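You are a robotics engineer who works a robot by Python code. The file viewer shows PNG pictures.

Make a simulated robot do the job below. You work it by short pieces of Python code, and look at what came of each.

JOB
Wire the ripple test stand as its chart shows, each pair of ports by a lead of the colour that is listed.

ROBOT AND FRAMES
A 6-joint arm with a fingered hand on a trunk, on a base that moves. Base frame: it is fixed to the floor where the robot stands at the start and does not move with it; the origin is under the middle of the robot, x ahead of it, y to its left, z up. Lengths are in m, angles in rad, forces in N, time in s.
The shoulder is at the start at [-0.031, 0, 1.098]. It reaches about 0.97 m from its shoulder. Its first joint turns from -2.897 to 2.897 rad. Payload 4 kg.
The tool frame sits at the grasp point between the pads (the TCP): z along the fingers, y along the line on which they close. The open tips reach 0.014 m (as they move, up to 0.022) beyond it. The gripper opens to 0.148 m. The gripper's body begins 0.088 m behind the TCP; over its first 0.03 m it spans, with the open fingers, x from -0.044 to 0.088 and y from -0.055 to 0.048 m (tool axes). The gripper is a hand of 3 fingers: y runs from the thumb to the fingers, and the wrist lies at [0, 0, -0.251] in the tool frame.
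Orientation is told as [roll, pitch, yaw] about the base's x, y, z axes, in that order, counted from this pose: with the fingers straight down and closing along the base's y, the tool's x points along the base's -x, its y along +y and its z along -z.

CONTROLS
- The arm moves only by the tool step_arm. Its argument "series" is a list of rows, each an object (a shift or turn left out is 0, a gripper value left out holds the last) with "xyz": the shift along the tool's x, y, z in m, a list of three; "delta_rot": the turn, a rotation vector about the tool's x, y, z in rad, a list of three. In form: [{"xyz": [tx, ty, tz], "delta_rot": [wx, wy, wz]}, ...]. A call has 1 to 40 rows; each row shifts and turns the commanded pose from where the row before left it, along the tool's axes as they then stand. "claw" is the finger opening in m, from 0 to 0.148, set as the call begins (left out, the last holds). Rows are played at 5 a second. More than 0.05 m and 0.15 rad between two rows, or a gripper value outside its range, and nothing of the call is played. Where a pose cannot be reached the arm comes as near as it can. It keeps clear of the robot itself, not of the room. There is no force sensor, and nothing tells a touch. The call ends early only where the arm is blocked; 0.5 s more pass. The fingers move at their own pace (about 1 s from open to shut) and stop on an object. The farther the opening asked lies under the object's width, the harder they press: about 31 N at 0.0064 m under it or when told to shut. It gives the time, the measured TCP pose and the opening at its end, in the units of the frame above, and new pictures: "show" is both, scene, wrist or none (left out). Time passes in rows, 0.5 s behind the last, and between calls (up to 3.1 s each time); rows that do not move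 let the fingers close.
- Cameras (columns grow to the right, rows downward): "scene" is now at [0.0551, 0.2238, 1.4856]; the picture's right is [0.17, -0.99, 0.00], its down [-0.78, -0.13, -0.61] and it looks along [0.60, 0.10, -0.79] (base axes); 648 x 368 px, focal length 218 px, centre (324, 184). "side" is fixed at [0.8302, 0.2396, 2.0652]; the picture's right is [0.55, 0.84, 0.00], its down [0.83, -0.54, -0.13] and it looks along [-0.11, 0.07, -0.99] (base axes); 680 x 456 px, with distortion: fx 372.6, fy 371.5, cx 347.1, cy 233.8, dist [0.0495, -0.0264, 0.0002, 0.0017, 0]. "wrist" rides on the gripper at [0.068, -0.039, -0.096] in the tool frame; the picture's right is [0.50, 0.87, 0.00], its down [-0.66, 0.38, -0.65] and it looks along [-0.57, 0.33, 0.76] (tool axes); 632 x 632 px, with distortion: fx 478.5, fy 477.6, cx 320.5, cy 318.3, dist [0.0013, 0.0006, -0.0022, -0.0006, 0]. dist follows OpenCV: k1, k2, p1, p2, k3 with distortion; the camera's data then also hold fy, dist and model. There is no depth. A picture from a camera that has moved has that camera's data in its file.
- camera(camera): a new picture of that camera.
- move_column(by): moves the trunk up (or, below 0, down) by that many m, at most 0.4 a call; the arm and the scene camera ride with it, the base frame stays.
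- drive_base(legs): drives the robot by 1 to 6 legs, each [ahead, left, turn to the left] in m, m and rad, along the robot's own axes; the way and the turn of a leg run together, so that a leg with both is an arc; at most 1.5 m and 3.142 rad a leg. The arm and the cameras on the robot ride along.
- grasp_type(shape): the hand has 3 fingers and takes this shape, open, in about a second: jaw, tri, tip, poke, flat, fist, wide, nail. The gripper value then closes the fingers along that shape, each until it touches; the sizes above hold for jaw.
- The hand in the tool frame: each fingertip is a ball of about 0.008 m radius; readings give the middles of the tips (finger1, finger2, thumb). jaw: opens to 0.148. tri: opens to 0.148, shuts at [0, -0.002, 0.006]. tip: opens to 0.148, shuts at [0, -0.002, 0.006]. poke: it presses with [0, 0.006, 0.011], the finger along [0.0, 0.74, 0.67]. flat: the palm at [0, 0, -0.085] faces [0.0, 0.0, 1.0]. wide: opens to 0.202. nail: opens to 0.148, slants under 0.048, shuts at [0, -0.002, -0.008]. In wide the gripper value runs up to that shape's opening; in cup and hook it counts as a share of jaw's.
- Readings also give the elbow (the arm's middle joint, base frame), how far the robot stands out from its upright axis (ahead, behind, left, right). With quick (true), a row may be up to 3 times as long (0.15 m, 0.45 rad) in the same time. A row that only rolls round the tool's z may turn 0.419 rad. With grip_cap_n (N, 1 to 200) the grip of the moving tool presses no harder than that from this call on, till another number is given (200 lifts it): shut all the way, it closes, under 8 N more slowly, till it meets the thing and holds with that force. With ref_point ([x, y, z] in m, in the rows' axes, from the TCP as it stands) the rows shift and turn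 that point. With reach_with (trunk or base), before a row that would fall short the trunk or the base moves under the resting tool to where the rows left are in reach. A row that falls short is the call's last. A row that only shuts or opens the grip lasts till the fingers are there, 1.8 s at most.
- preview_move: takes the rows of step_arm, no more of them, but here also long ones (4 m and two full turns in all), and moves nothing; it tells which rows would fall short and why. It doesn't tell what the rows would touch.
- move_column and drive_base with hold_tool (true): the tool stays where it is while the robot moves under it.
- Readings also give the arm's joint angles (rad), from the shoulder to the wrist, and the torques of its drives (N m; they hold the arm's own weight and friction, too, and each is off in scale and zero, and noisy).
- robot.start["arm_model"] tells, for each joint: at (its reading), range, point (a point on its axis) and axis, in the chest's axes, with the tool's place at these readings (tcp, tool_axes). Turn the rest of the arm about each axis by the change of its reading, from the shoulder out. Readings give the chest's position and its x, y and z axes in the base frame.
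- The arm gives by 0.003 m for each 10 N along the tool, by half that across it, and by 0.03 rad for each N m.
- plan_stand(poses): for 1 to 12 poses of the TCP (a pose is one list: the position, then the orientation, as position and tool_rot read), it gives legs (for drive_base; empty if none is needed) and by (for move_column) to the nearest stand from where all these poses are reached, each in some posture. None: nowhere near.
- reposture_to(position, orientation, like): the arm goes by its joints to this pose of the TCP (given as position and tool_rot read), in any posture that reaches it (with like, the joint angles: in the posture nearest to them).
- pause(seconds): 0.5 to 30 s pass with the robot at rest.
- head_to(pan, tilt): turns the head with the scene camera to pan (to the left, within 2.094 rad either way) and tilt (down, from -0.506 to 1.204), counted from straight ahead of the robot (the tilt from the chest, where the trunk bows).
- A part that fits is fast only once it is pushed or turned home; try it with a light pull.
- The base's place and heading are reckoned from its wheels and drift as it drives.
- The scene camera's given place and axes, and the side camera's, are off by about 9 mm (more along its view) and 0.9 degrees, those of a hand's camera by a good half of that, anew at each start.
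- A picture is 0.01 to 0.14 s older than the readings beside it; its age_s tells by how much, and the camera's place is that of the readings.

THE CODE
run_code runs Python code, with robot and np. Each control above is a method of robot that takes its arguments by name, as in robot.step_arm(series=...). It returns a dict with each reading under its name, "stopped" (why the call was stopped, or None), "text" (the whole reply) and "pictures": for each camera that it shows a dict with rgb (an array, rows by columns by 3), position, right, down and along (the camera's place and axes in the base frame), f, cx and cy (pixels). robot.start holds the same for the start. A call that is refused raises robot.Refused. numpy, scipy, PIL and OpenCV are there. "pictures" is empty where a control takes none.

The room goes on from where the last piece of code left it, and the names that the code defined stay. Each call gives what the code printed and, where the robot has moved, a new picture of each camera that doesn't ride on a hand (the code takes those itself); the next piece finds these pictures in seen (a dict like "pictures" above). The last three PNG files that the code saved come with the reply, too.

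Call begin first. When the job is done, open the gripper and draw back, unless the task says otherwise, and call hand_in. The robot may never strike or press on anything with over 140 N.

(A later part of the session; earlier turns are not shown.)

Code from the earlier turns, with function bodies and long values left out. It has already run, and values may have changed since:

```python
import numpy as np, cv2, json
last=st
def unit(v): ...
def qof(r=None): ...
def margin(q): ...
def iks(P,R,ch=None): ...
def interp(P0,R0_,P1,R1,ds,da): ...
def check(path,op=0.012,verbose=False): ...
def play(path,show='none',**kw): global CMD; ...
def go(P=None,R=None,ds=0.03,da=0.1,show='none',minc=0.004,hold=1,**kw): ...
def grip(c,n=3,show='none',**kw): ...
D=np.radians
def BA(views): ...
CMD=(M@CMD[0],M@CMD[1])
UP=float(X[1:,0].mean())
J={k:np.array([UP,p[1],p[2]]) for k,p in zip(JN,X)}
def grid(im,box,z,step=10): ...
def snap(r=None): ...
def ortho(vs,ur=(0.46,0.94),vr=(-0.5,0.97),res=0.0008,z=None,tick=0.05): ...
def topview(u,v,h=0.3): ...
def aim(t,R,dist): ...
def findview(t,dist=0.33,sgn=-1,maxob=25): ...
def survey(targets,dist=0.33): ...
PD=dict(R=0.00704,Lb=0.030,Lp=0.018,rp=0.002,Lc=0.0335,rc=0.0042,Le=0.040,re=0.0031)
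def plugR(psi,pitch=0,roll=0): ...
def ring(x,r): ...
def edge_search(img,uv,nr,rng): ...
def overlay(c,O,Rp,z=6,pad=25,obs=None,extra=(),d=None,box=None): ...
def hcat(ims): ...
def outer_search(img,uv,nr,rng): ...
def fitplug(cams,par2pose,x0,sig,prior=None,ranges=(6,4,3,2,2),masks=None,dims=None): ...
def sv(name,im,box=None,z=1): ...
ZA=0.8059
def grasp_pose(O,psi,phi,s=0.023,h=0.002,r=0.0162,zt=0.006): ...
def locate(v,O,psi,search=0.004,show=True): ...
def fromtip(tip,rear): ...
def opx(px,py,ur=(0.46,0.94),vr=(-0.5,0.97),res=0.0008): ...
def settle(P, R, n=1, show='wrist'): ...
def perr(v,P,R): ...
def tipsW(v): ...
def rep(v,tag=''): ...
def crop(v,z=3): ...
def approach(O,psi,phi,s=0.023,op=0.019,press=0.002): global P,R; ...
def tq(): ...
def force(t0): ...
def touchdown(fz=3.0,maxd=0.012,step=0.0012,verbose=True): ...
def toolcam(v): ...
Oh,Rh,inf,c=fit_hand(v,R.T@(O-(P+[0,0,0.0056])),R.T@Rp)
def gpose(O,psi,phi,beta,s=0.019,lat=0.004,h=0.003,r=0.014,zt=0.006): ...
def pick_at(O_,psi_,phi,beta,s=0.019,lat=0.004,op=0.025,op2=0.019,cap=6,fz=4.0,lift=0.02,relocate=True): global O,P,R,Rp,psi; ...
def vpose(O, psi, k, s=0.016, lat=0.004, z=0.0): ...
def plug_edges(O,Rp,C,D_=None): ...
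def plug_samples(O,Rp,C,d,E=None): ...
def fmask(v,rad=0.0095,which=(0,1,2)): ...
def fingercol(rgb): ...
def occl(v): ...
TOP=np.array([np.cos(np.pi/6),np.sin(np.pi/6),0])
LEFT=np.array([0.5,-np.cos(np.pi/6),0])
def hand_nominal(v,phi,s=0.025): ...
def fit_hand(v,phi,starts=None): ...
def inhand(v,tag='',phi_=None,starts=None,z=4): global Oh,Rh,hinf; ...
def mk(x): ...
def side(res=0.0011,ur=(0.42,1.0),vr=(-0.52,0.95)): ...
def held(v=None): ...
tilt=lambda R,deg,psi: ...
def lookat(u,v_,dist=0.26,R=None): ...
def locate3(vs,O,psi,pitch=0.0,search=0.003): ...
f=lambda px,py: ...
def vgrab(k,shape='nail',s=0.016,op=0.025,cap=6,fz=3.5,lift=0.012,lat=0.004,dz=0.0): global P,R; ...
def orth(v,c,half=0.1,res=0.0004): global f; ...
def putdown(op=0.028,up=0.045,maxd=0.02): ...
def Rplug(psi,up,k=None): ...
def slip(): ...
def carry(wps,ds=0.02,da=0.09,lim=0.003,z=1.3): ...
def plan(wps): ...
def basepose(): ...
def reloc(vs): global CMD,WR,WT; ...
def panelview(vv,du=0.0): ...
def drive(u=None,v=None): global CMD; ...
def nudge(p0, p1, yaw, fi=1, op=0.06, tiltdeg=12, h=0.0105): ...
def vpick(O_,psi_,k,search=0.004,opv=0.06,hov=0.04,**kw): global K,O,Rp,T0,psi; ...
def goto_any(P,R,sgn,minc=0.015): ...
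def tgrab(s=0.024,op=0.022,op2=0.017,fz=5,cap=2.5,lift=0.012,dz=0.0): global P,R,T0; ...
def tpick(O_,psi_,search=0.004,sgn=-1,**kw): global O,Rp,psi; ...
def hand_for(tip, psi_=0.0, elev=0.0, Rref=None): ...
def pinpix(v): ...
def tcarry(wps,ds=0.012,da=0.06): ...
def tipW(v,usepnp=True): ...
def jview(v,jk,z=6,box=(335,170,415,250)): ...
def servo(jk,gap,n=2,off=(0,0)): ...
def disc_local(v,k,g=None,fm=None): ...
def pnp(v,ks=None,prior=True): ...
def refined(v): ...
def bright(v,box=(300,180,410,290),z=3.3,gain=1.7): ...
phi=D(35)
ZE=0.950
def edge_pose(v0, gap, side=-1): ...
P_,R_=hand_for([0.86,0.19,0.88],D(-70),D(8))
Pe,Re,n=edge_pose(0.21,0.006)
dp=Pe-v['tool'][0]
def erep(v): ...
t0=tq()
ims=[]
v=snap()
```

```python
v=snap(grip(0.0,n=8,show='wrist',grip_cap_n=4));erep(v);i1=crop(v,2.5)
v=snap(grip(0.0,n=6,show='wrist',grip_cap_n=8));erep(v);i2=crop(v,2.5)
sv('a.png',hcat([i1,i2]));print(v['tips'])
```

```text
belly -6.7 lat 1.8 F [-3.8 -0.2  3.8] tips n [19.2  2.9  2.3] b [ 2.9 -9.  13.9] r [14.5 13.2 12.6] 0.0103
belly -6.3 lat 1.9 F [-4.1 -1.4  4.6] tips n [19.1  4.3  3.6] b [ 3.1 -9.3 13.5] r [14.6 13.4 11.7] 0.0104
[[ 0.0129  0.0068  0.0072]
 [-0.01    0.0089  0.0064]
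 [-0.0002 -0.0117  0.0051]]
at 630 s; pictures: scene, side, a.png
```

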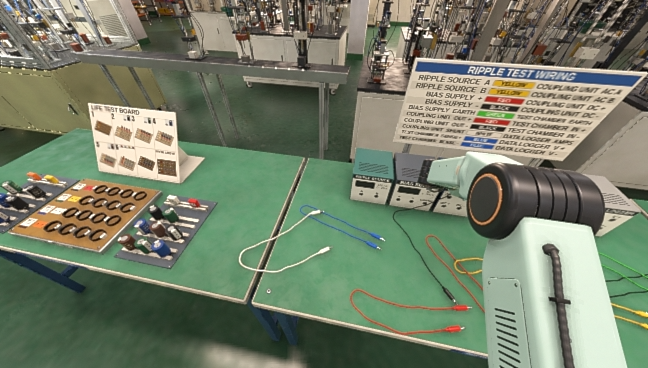

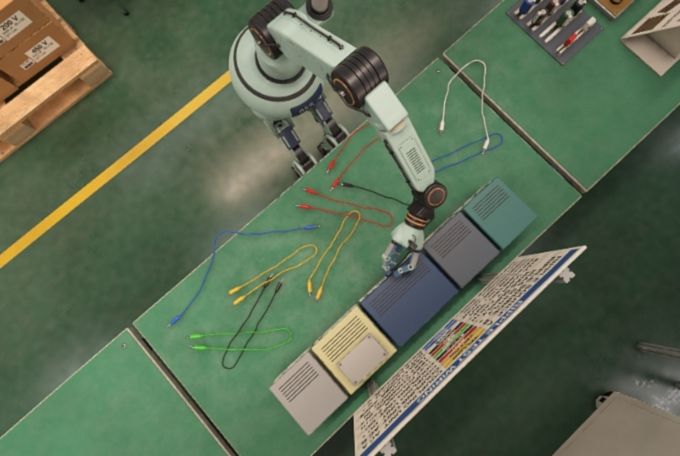

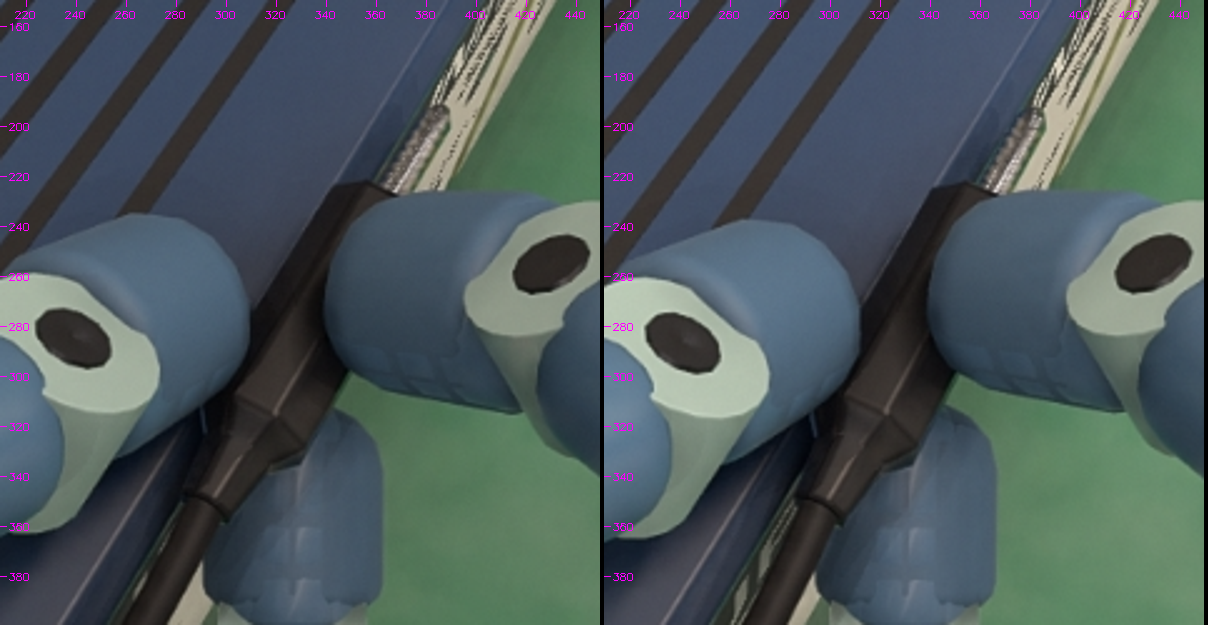

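```python
T0=np.array(last['fingertips'])
v=snap(go(CMD[0]+n*0.015,ds=0.003,minc=-0.02,show='wrist'));print(slip(),v['tips'],last['opening']);i1=crop(v,2.5)
v=snap(go(CMD[0]+[-0.05,0,0.01],ds=0.01,minc=-0.02,show='wrist'));print(slip(),v['tips'],last['opening'])
st2=[[0,0,0.006,0,0,0],[0.003,0,0.006,0,0,0],[-0.003,0,0.006,0,0,0],[0,0,0.006,0.39,0,0],[0,0,0.005,0,0.08,0],[0,0,0.007,0,-0.08,0],[0,0.001,0.006,0,0,0.08],[0,-0.001,0.006,0,0,-0.08]]
i2=inhand(v,'seated',starts=st2,z=3)
sv('a.png',hcat([i1,i2]))
```

```text
0.0040999999999999995 [[ 0.0088  0.0051  0.0043]
 [-0.0111  0.009   0.0065]
 [-0.0004 -0.0117  0.006 ]] 0.0093
0.0040999999999999995 [[ 0.0088  0.0051  0.0043]
 [-0.011   0.0088  0.0059]
 [-0.0004 -0.0117  0.006 ]] 0.0096
seated op 0.0096 tip [13.3  7.3 44.9] x [ 1.2  1.2  1.1 -5.4 10.6  2.3] world psi,elev [-83.   -9.2] n 27 c 11.1 tips [[-21.0, -0.0, 12.2], [-26.4, -11.4, -3.6], [-25.8, 11.6, -2.3]]
at 634 s; pictures: scene, side, a.png
```

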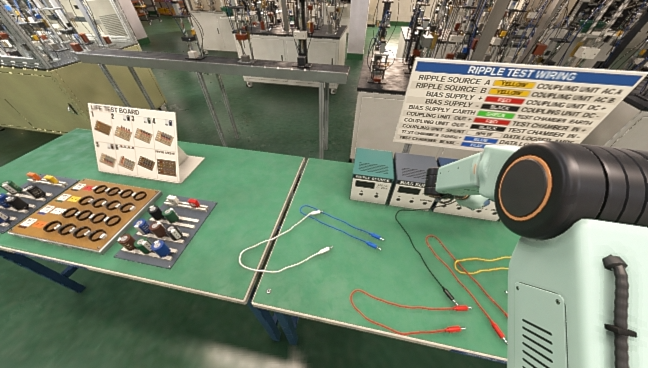

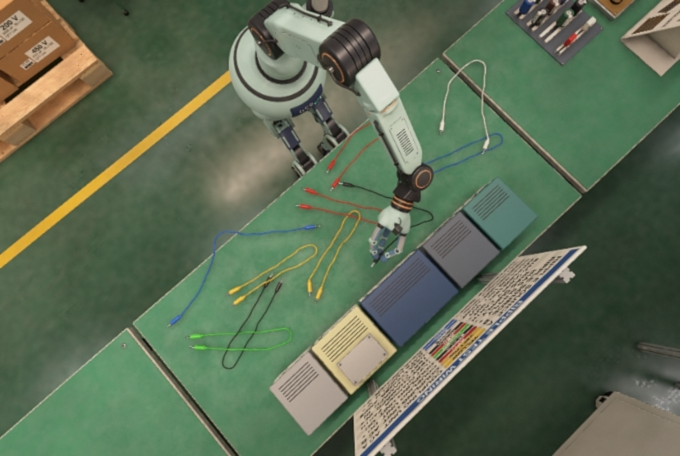

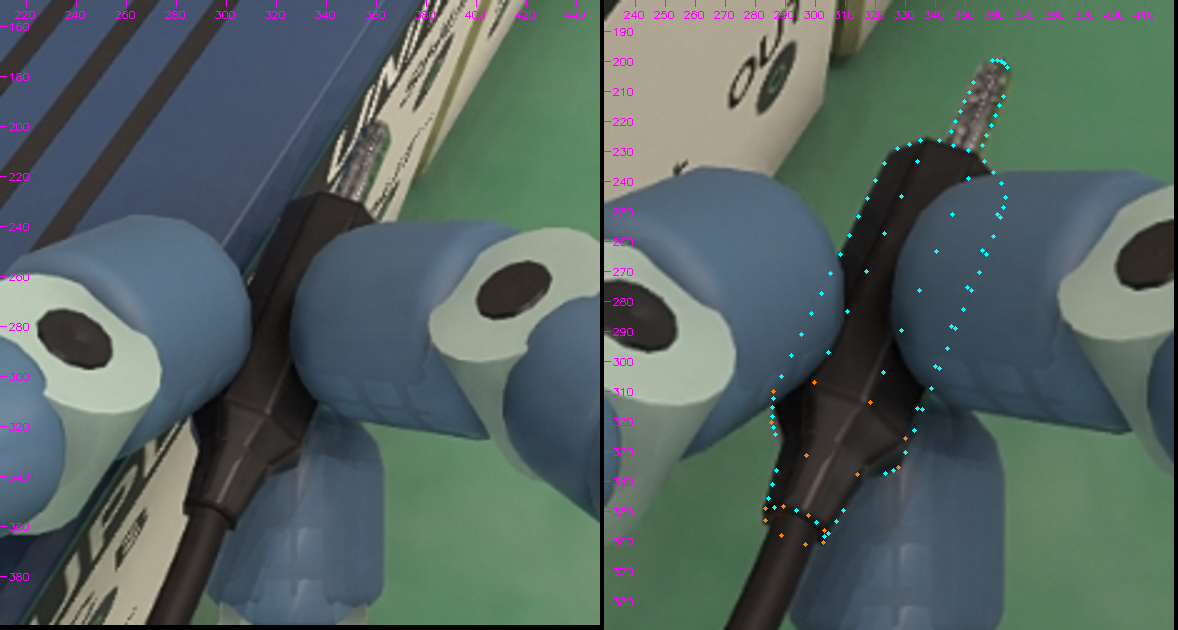

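```python
T0=np.array(last['fingertips'])
cur=CMD;path=[]
wps=[([0.85,0.22,0.95],-60,0),([0.86,0.24,0.91],-25,0),([0.87,0.252,0.86],0,0)]
for tip,ps,el in wps:
    nx=hand_for(tip,D(ps),D(el));path+=interp(*cur,*nx,0.012,0.06);cur=nx;print(check(path))
nx=hand_for(J['DC-']+[0.018,0,0],0,0);path+=interp(*cur,*nx,0.012,0.06);print(check(path))
```

```text
{'ok': True, 'margin': 0.822, 'dq': 0.045, 'q': array([-0.05,  0.67,  1.74,  1.45, -0.98,  0.41]), 'sing': 0.94, 'table': 0.1379, 'box': 0.0507, 'chart': 0.2238}
{'ok': True, 'margin': 0.475, 'dq': 0.108, 'q': array([ 0.17,  0.62,  2.09,  0.35, -0.87,  0.98]), 'sing': 0.86, 'table': 0.0979, 'box': 0.0507, 'chart': 0.2238}
{'ok': True, 'margin': 0.471, 'dq': 0.108, 'q': array([ 0.41,  0.77,  2.01, -0.44, -0.97,  1.21]), 'sing': 0.86, 'table': 0.0479, 'box': 0.0507, 'chart': 0.2238}
{'ok': True, 'margin': 0.471, 'dq': 0.108, 'q': array([ 0.35,  0.87,  1.76, -0.42, -0.83,  1.26]), 'sing': 0.83, 'table': 0.0326, 'box': 0.0099, 'chart': 0.1999}
at 634 s; pictures: none, as the robot has not moved
```

```python
v=tcarry(wps)
st3=[hinf['x'],hinf['x']+[0,0,0,0,0.08,0],hinf['x']+[0,0,0,0,-0.08,0],hinf['x']+[0.002,0,0,0.39,0,0]]
i2=inhand(v,'front',starts=st3,z=3)
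sv('a.png',hcat([v['rgb'],i2]))
```

```text
[0.85 0.22 0.95] slip 1.4 op 0.0105 [-0.05  0.66  1.74  1.45 -0.98  0.41]
[0.86 0.24 0.91] slip 1.7 op 0.0103 [ 0.17  0.62  2.09  0.35 -0.87  0.98]
[0.87  0.252 0.86 ] slip 1.7 op 0.0103 [ 0.4   0.77  2.01 -0.44 -0.96  1.22]
front op 0.0103 tip [ 9.2  6.8 46.2] x [  0.7  -0.1  -1.1 -10.7  17.2   0.4] world psi,elev [-1.9 -6.6] n 22 c 9.5 tips [[-20.2, -1.3, 12.4], [-24.8, -10.2, -5.8], [-26.8, 12.1, -1.3]]
at 642 s; pictures: scene, side, a.png
```

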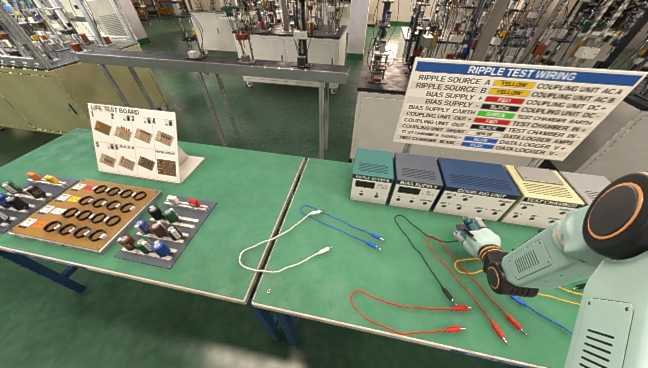

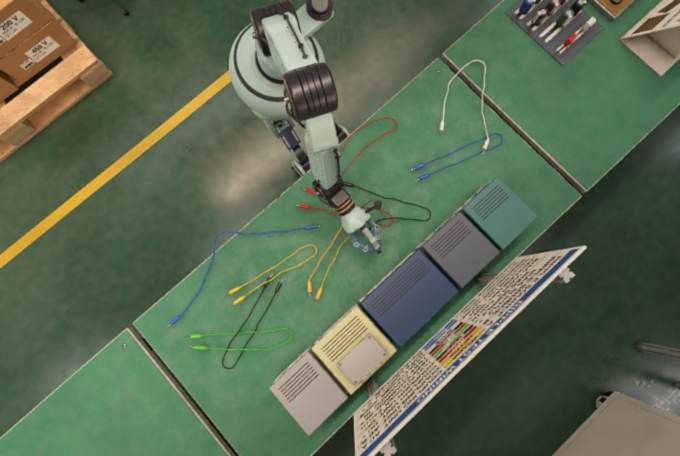

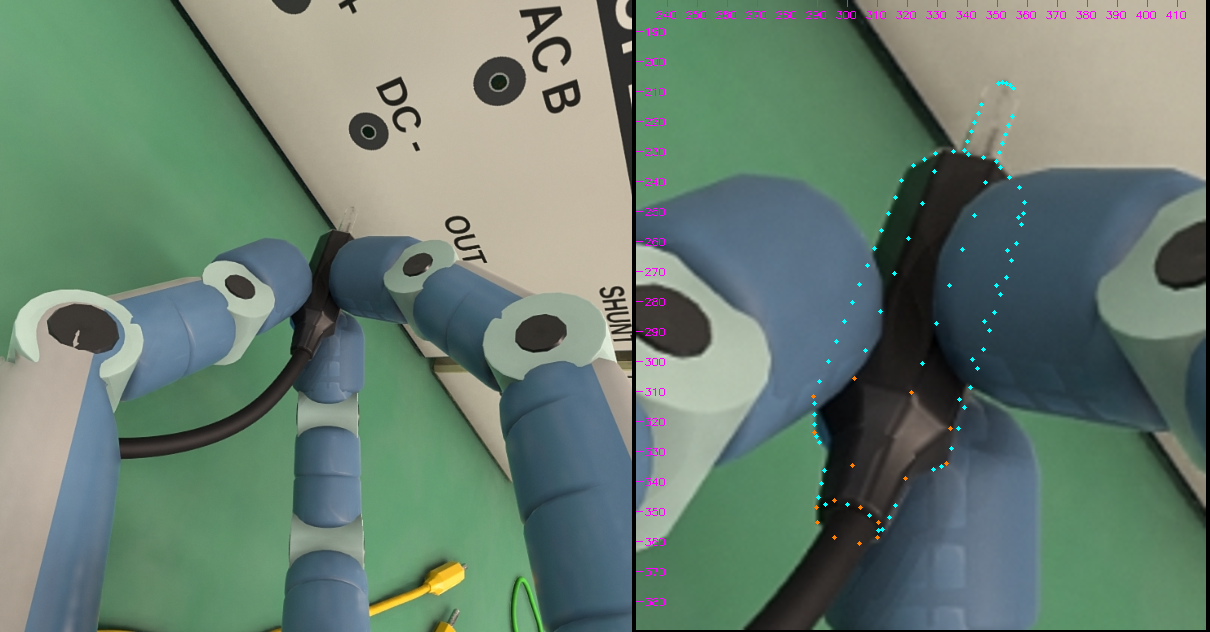

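```python
T0=np.array(last['fingertips'])
nx=hand_for(J['DC-']+[0.018,0,0],0,0);print(check(interp(*CMD,*nx,0.01,0.05)))
v=tcarry([(J['DC-']+[-0.045,0,0.0],0,0)])
i1=inhand(v,'front',starts=[hinf['x'],hinf['x']+[0,0,0,0,0.08,0],hinf['x']+[0,0,0,0,-0.08,0]],z=3)
v=tcarry([(J['DC-']+[-0.007,0,0.0],0,0)])
v=servo('DC-',0.004)
sv('a.png',hcat([i1,jview(v,'DC-',6,(310,170,390,250))]));print(v['tips'])
```

```text
{'ok': True, 'margin': 0.584, 'dq': 0.034, 'q': array([ 0.37,  0.93,  1.76, -0.43, -1.  ,  1.23]), 'sing': 0.98, 'table': 0.0307, 'box': 0.0114, 'chart': 0.2014}
[0.877 0.252 0.845] slip 0.7 op 0.0103 [ 0.42  0.88  1.96 -0.45 -1.14  1.18]
front op 0.0103 tip [ 8.9  6.7 46.1] x [  0.6  -0.   -1.1 -10.2  17.6   0. ] world psi,elev [-0.5 -0.5] n 20 c 6.1 tips [[-20.9, -1.6, 12.4], [-24.5, -10.5, -5.8], [-26.7, 11.9, -1.6]]
[0.915 0.252 0.845] slip 1.3 op 0.0102 [ 0.39  0.92  1.83 -0.45 -1.06  1.22]
servo [-4.43 -0.54  0.97] dir [ 0. -0.] ['DC+', 'DC-', 'ACB']
[[ 0.0096  0.0048  0.0055]
 [-0.011   0.0083  0.0067]
 [ 0.     -0.0117  0.0046]]
at 646 s; pictures: scene, side, a.png
```

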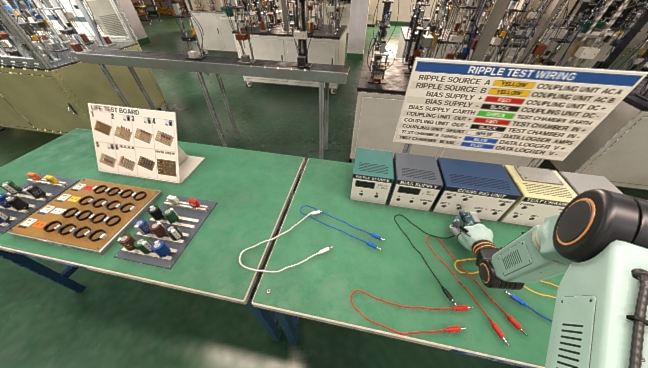

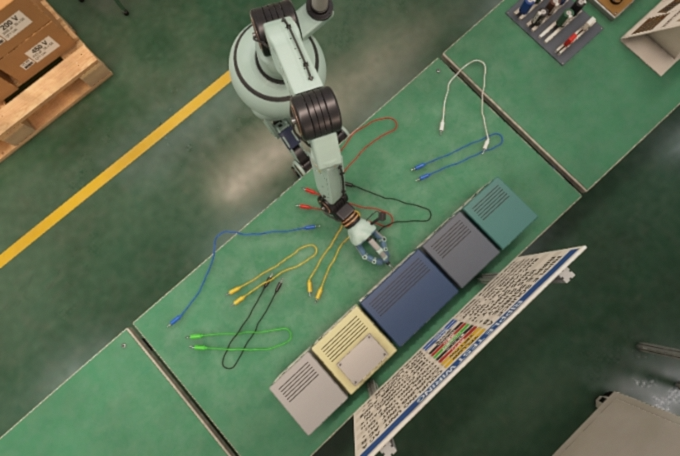

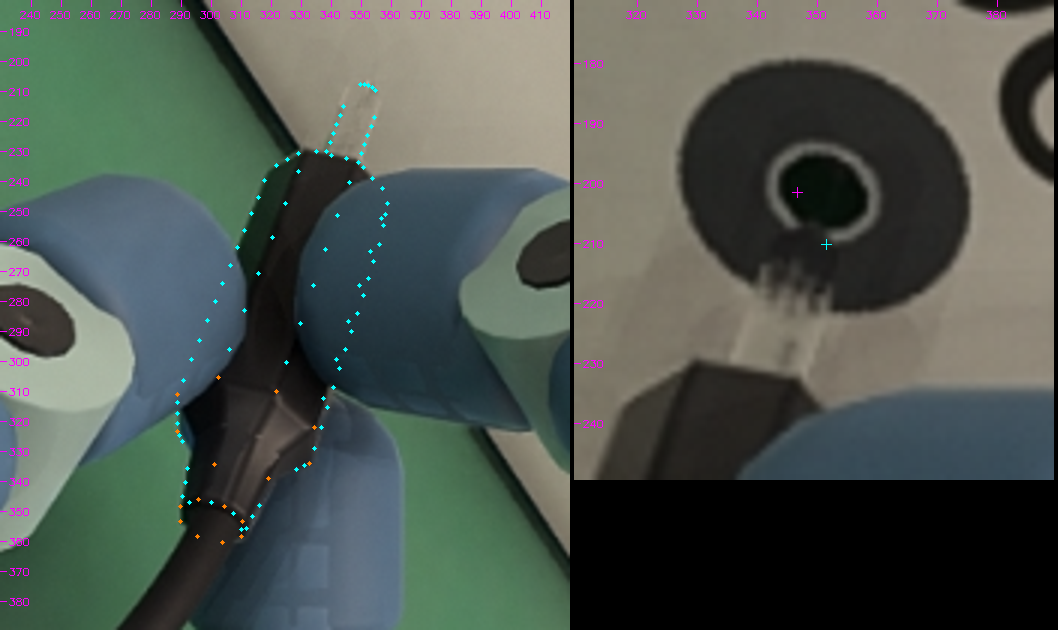

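```python
v=snap();i1=inhand(v,'front',starts=[hinf['x'],hinf['x']+[0,0,0,0,0.05,0]],z=3)
v=servo('DC-',0.0025,n=2)
ims=[jview(v,'DC-',4,(310,170,390,260))]
t0=tq();T0=np.array(last['fingertips'])
for i in range(5):
    v=snap(play([(CMD[0]+[0.0015,0,0],CMD[1])]*1,show='wrist'));F=force(t0);t,a_,r_=tipW(v)
    print(((t-J['DC-'])*1e3).round(1),F.round(1),round(slip()*1e3,1));ims.append(jview(v,'DC-',4,(310,170,390,260)))
    if F[0]<-4 or slip()>0.003: break
sv('a.png',i1);sv('b.png',hcat(ims))
```

```text
front op 0.0102 tip [ 9.1  6.2 46.7] x [  0.9  -0.1  -1.7 -16.3  17.1   1.6] world psi,elev [1.6 0.4] n 26 c 12.2 tips [[-21.2, -1.0, 12.6], [-25.4, -9.3, -6.2], [-26.9, 12.6, 0.5]]
servo [-2.75 -0.43 -0.46] dir [1.6 0.4] ['DC+', 'DC-', 'ACB']
[-0.7 -0.1 -0.5] [-0.6  0.2  0.2] 0.0
[ 1.5 -0.7  0.7] [-0.9  0.5  0.4] 0.0
[ 2.4 -0.4  0.7] [-0.   0.7  0.2] 0.0
[ 3.5 -0.2  0.7] [-2.   0.8  0.5] 0.0
[5.2 0.1 0.6] [-2.2  0.7  0.2] 0.0
at 651 s; pictures: scene, side, a.png, b.png
```

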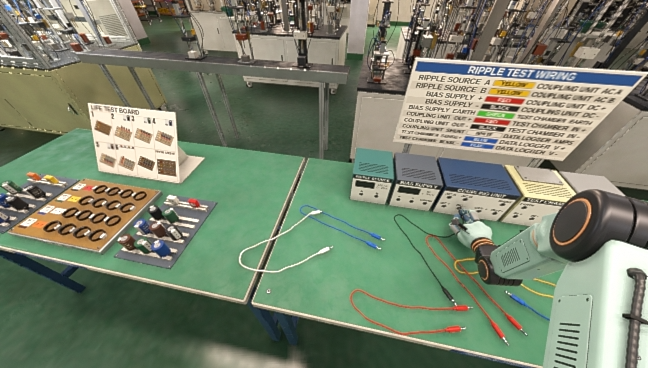

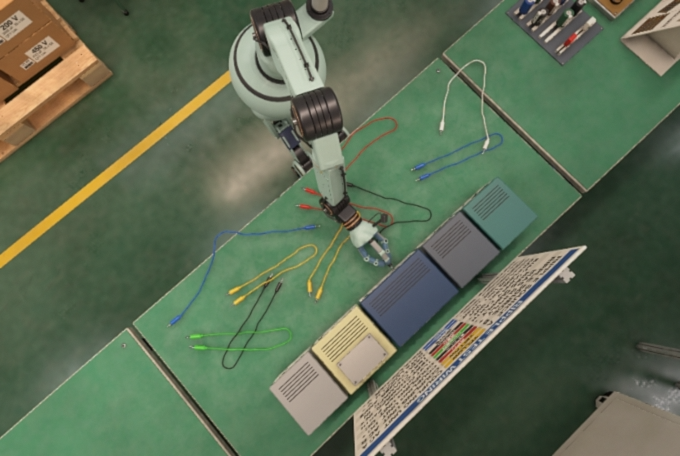

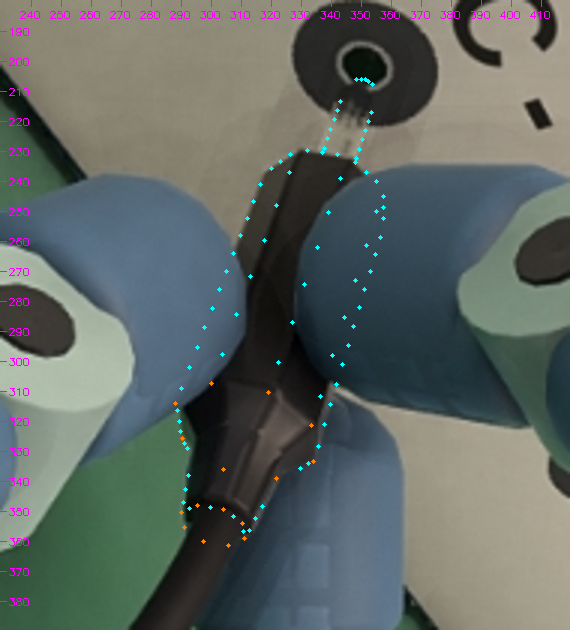

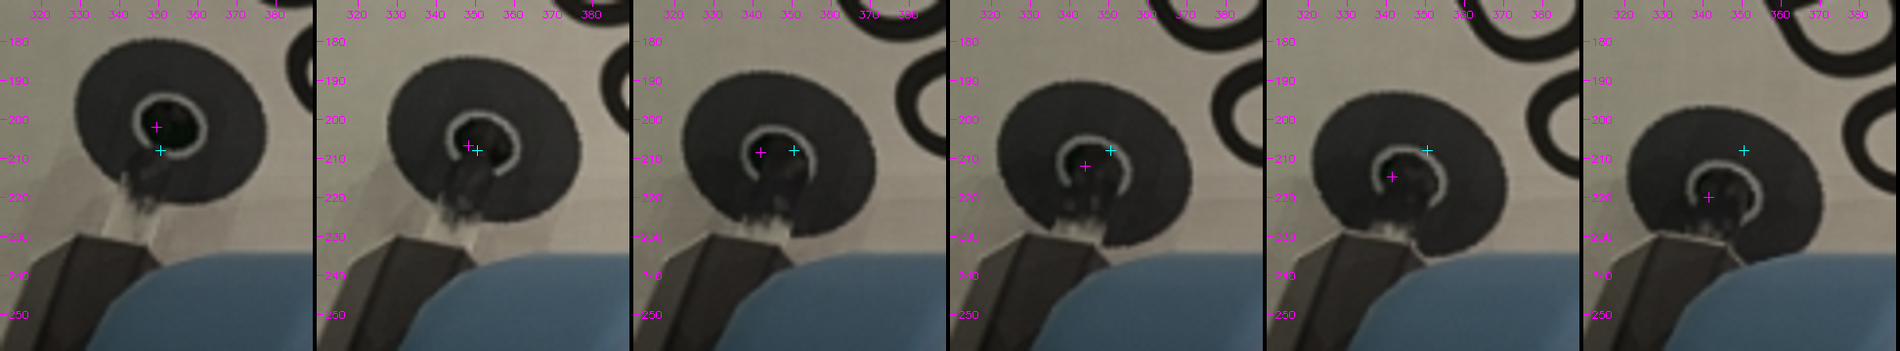

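```python
ims=[]
for i in range(10):
    v=snap(play([(CMD[0]+[0.002,0,0],CMD[1])]*1,show='wrist'));F=force(t0);t,a_,r_=tipW(v)
    print(((t-J['DC-'])*1e3).round(1),F.round(1),round(slip()*1e3,1));ims.append(grid(v['rgb'],(270,190,390,380),2.5,20))
    if F[0]<-12 or slip()>0.003: break
sv('b.png',hcat(ims[-6:]))
```

```text
[ 5.9 -0.3  0.6] [-3.   0.4 -0. ] 0.8
[7.3 0.4 0.6] [-4.4  0.4  0.5] 0.9
[9.1 0.8 0.7] [-5.  -0.   0.9] 0.9
[12.   1.4  0.9] [-4.6 -0.   0.8] 0.9
[12.9  0.9  1. ] [-7.5 -0.1  0.7] 0.9
[14.3  0.8  0.1] [-8.   0.2  0.4] 0.9
[15.3  0.7  0.1] [-11.7   0.2   1.3] 0.9
[16.   0.6  0. ] [-14.4   0.1   2. ] 0.9
at 655 s; pictures: scene, side, b.png
```

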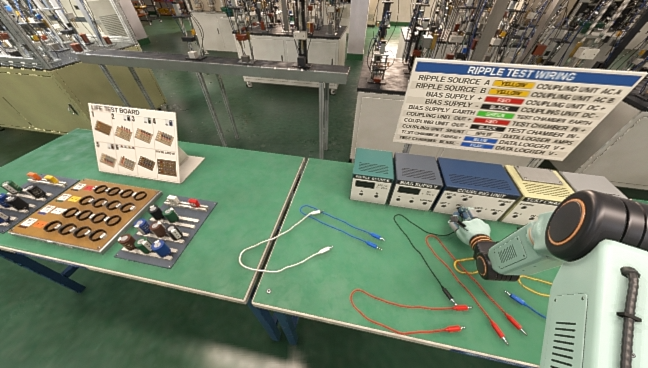

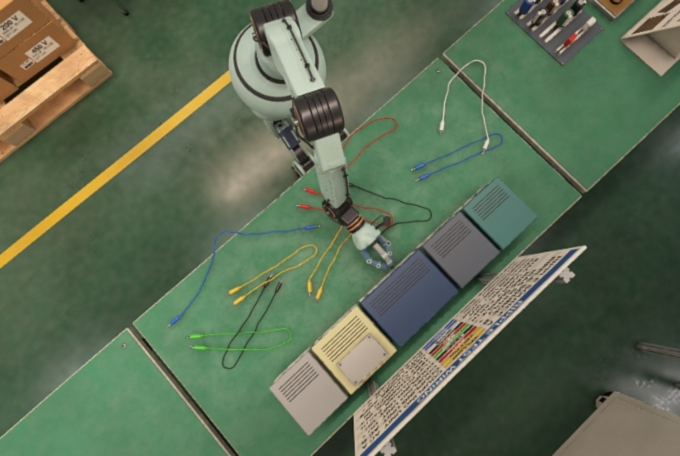

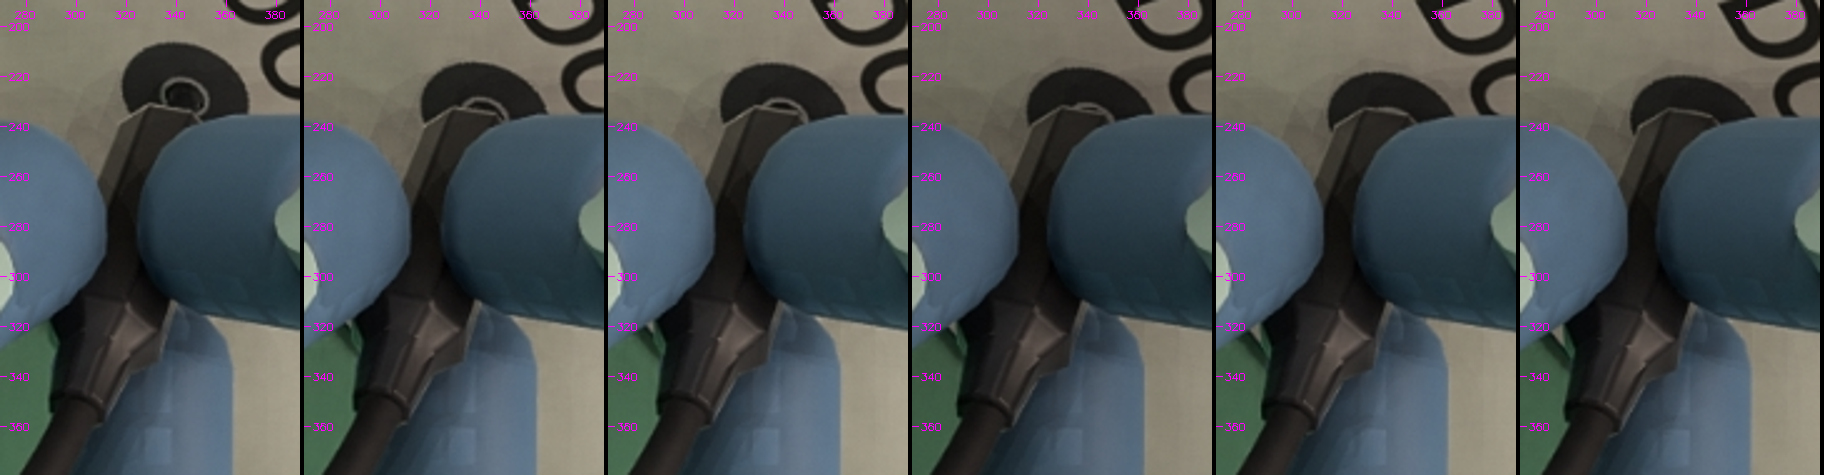

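```python
i1=inhand(v,'in',starts=[hinf['x']],z=3);print(((tipW(v)[0]-J['DC-'])*1e3).round(1))
v=snap(grip(0.0,n=3,show='wrist',grip_cap_n=14));print(force(t0).round(1),v['tips']);T0=np.array(last['fingertips'])
ims=[]
for i in range(5):
    v=snap(play([(CMD[0]+[0.0015,0,0],CMD[1])]*1,show='wrist'));F=force(t0);t,a_,r_=tipW(v)
    print(((t-J['DC-'])*1e3).round(1),F.round(1),round(slip()*1e3,1));ims.append(grid(v['rgb'],(270,190,390,380),2.5,20))
    if F[0]<-22 or slip()>0.003: break
sv('a.png',i1);sv('b.png',hcat(ims[-6:]))
```

```text
in op 0.01 tip [ 8.3  6.7 45.8] x [ -0.1  -0.3  -1.4 -14.9  17.5  -0. ] world psi,elev [-0.1  0. ] n 17 c 9.6 tips [[-21.1, -1.2, 11.8], [-24.0, -9.9, -6.1], [-26.2, 12.2, -0.1]]
[14.9 -0.1 -0.1]
[-9.3  0.4  1.4] [[ 0.0084  0.0037  0.0047]
 [-0.011   0.0083  0.0067]
 [ 0.0001 -0.0105  0.0036]]
[17.6 -0.  -0.2] [-9.5  0.6  1.7] 1.8
[18.2 -0.  -0.2] [-10.4   0.3   2. ] 1.8
[19.1 -0.2 -0.3] [-10.7   1.8   1.2] 1.8
[19.4 -0.3 -0. ] [-15.4   2.    0.7] 1.8
[19.9 -0.5  0. ] [-19.2   1.7   0.7] 2.2
at 660 s; pictures: scene, side, a.png, b.png
```

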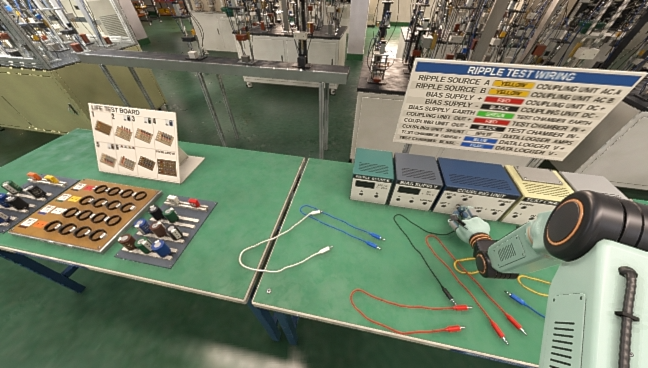

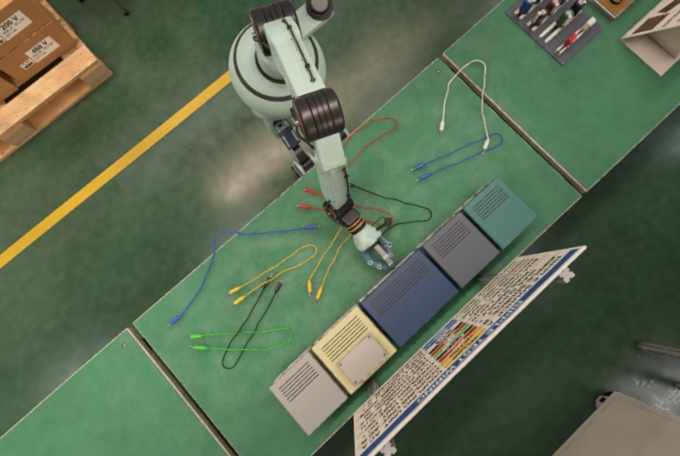

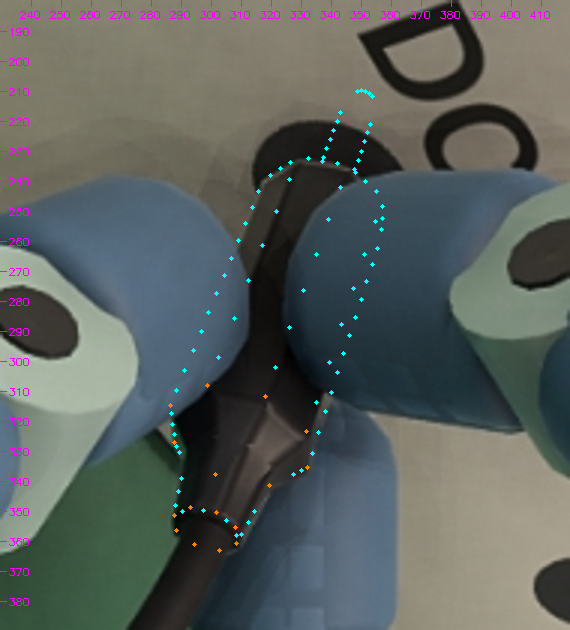

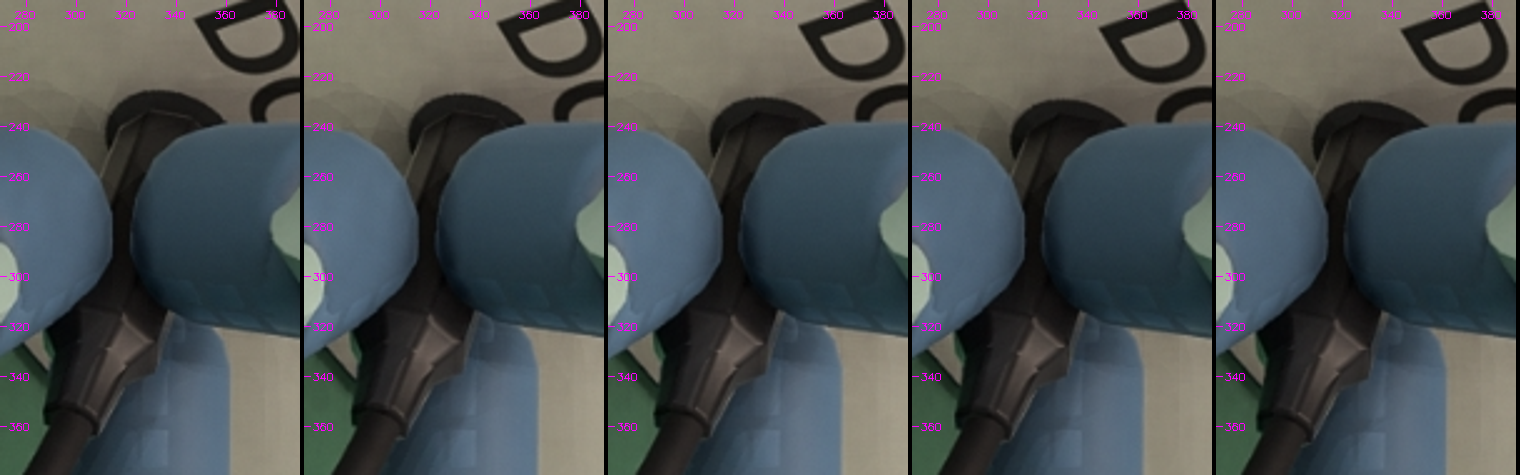

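```python
ims=[]
for i in range(9):
    v=snap(play([(CMD[0]+[-0.0018,0,0],CMD[1])]*1,show='wrist'));F=force(t0);t,a_,r_=tipW(v)
    print(((t-J['DC-'])*1e3).round(1),F.round(1),round(slip()*1e3,1));ims.append(grid(v['rgb'],(270,190,390,380),2.5,20))
    if F[0]>3.5: break
ims=ims[-3:]
for i in range(9):
    v=snap(play([(CMD[0]+[0.003,0,0],CMD[1])]*1,show='wrist'));F=force(t0);t,a_,r_=tipW(v)
    print(((t-J['DC-'])*1e3).round(1),F.round(1),round(slip()*1e3,1))
    if F[0]<-16: break
ims.append(grid(v['rgb'],(270,190,390,380),2.5,20))
sv('b.png',hcat(ims))
```

```text
[19.6 -0.2 -0.1] [-15.4   0.8   1.6] 1.8
[19.3 -0.1 -0.1] [-13.6   0.7   0.6] 1.8
[18.9  0.1 -0.2] [-8.1  1.1  1.2] 1.5
[18.7 -0.4  0.1] [-4.4  1.9 -0.7] 1.5
[18.6 -0.5  0.1] [-1.6  2.5 -0.1] 1.5
[18.  -0.6  0.1] [ 2.9  2.3 -0.6] 1.5
[17.5 -0.2  0.4] [ 6.6  1.2 -0.9] 1.5
[17.9 -0.4  0.3] [0.7 0.6 0.2] 1.5
[18.5 -0.4  0.1] [-5.4  0.6  0.9] 1.5
[19.3 -0.4 -0.1] [-10.8   0.9   0.9] 1.5
[20.  -0.3 -0.1] [-17.3   0.6   1.8] 1.4
at 667 s; pictures: scene, side, b.png
```

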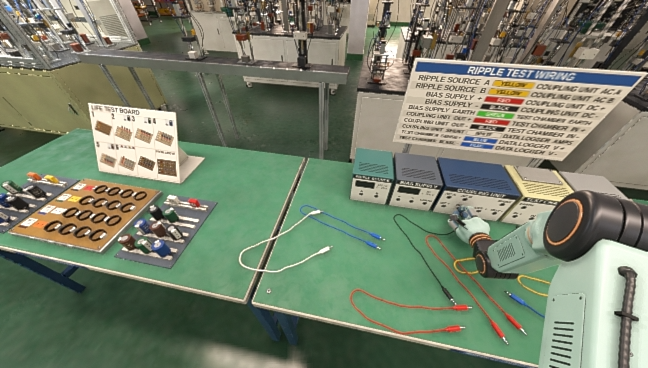

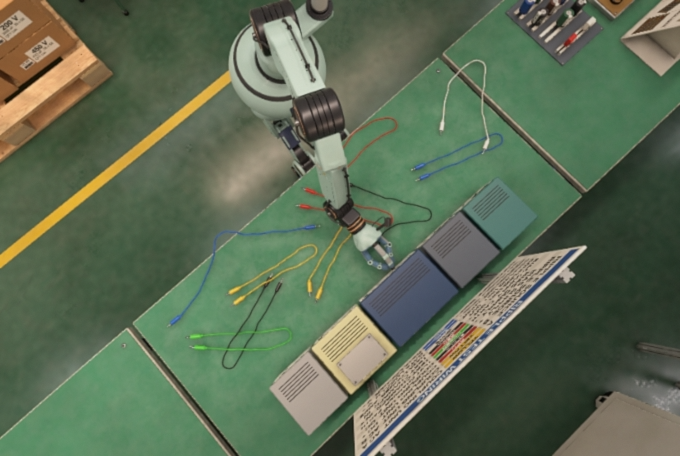

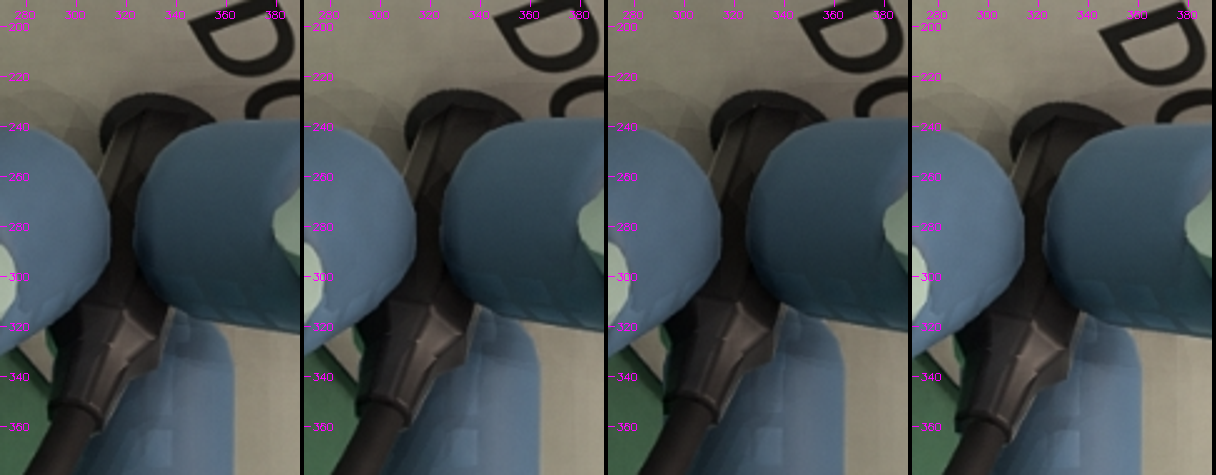

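```python
def release(op=0.028,back=0.006):
    play([(CMD[0]+[-back*k/2,0,0],CMD[1]) for k in (1,2,2)])
    grip(op,n=4,grip_cap_n=200)
    v=snap(go(CMD[0]+[-0.012,0,0.022],ds=0.008,minc=-0.01,show='wrist'))
    v2=snap(go(CMD[0]+[-0.03,0,0.035],ds=0.02,minc=-0.01,show='wrist'))
    return v,v2
v,v2=release()
done={'DC-':'black1'}
sv('a.png',hcat([v['rgb'],v2['rgb']]))
c=refined(v2);O_,p_,Rp_=locate3([c],J['DC-'].copy(),0.0,search=0.001);print((O_-J['DC-'])*1e3)
sv('b.png',overlay(c,O_,Rp_,z=5,pad=40))
sv('c.png',side())
```

```text
plug [0.9203 0.251  0.8493] dz 43.4 psi,pitch,roll [-22.6 -20.4  -0.1] n 28 cost 16
[-1.5479 -1.1332  4.6079]
at 672 s; pictures: scene, side, a.png, b.png, c.png
```

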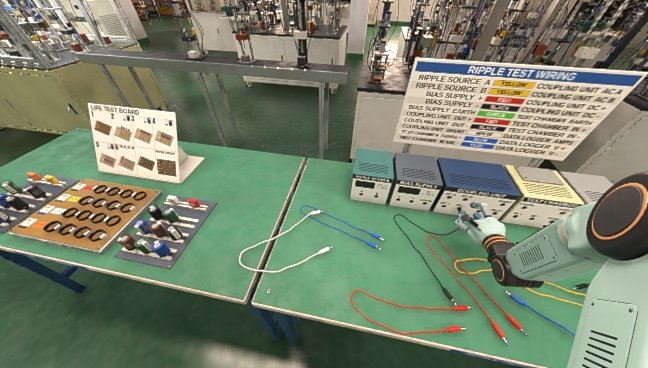

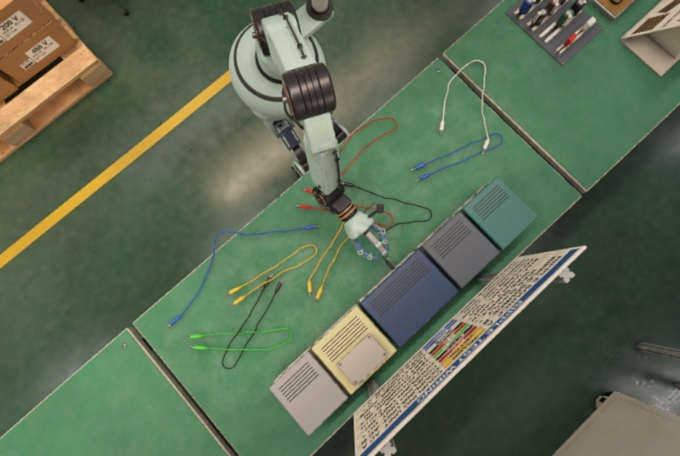

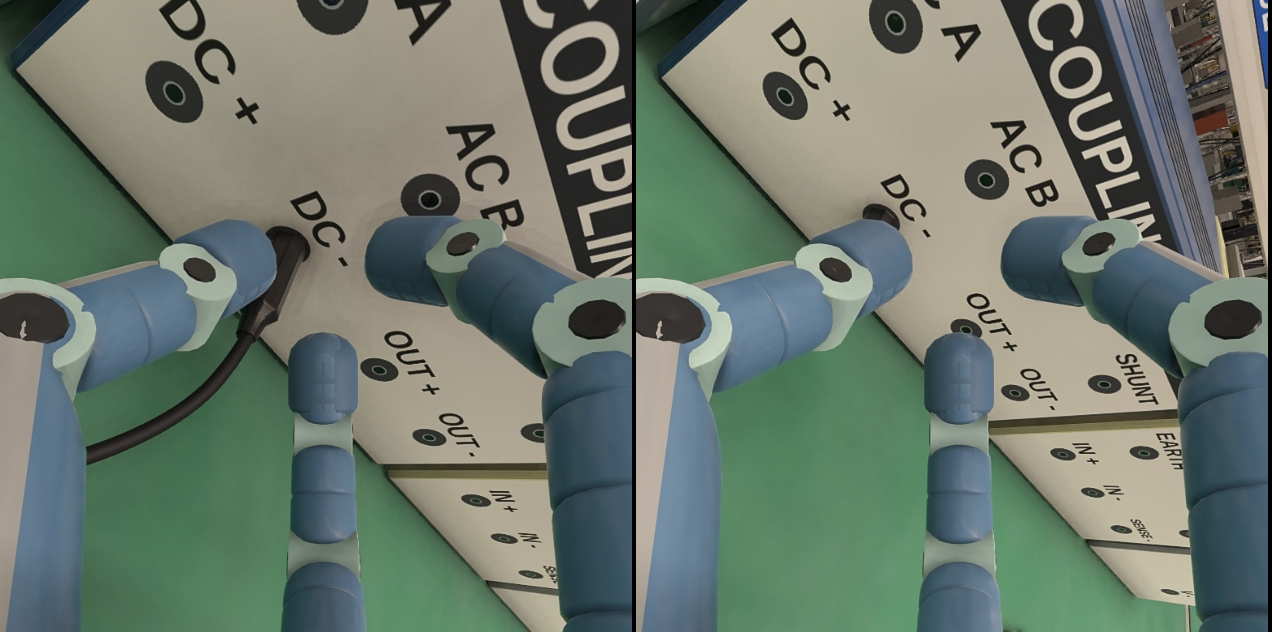

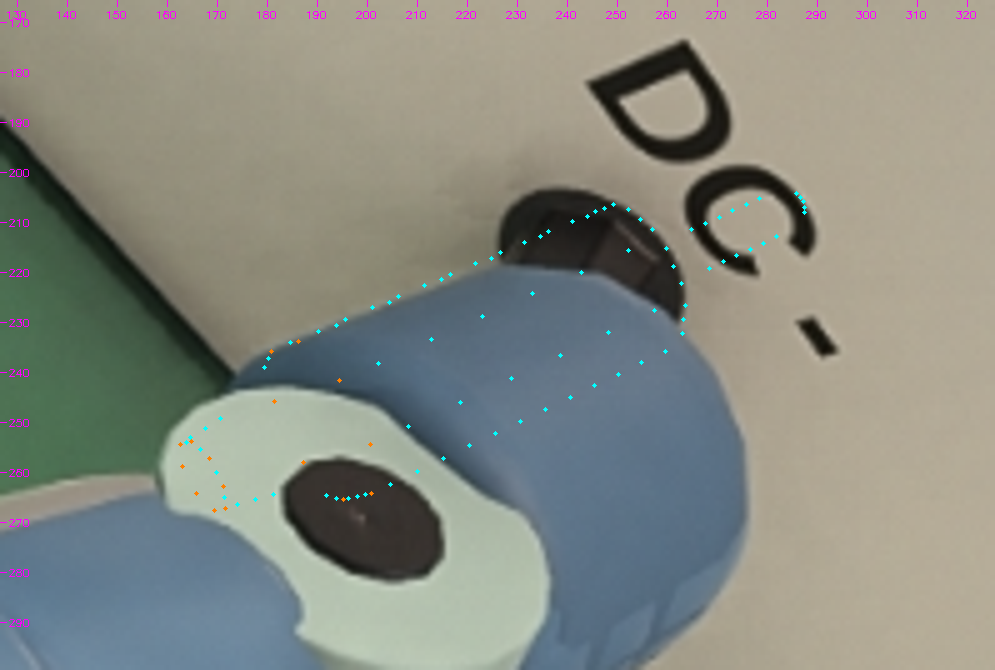

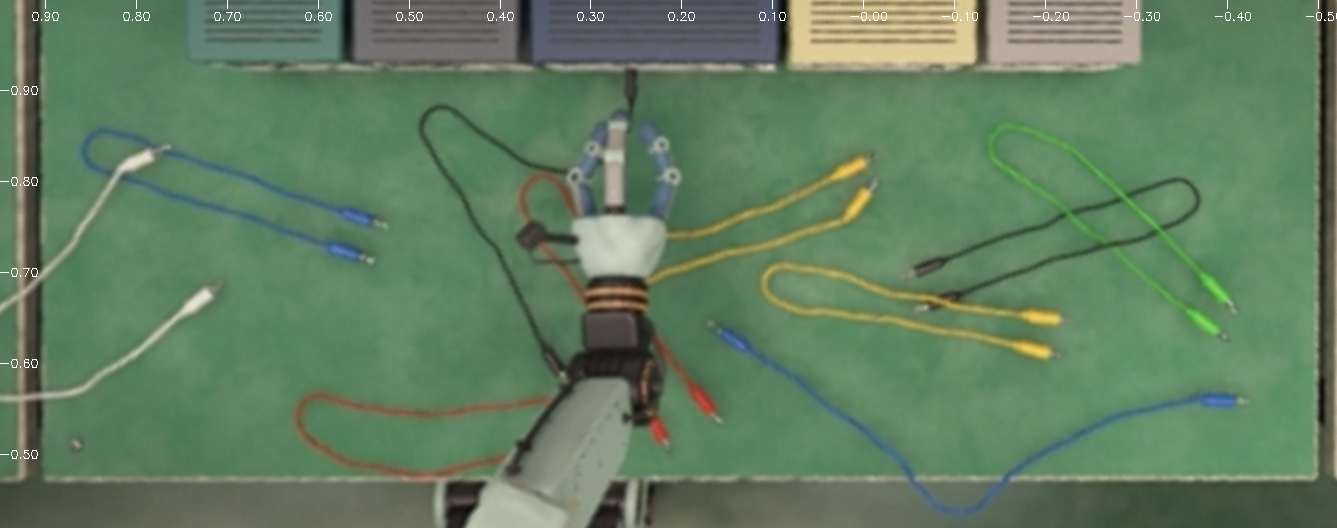

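```python
grip(0.1,n=3)
go(CMD[0]+[-0.03,0,0.06])
for ps,ph in [(-150,35),(-130,35),(-110,35),(-90,35),(-70,35)]:
    P,R=gpose(np.array([0.59,0.33,ZA]),D(ps),D(ph),0,0.02,0)
    s=iks(P,R);print(ps,[ (q.round(2),round(margin(q),2)) for q in s])
vs=survey([(0.58,0.32)],0.28)
sv('a.png',vs[0]);sv('b.png',orth(vs[0],(0.58,0.31),0.12,0.0003));print(qof())
```

```text
-150 [(array([-0.01,  0.99,  1.37,  2.72, -1.52,  0.75]), 0.14), (array([-0.01,  0.99,  1.37, -0.42,  1.52, -2.39]), 0.48)]
-130 [(array([-0.12,  0.91,  1.59,  2.51, -1.35,  0.72]), 0.35), (array([-0.12,  0.91,  1.59, -0.63,  1.35, -2.42]), 0.58)]
-110 [(array([-0.22,  0.83,  1.83,  2.26, -1.18,  0.76]), 0.6), (array([-0.22,  0.83,  1.83, -0.88,  1.18, -2.38]), 0.62)]
-90 [(array([-0.29,  0.76,  2.08,  1.93, -1.05,  0.9 ]), 0.49), (array([-0.29,  0.76,  2.08, -1.21,  1.05, -2.24]), 0.48)]
-70 [(array([-0.31,  0.73,  2.33,  1.49, -1.01,  1.12]), 0.24), (array([-0.31,  0.73,  2.33, -1.65,  1.01, -2.02]), 0.24)]
[ 0.693  0.3    2.154 -2.239 -1.033  2.663]
at 679 s; pictures: scene, side, a.png, b.png
```

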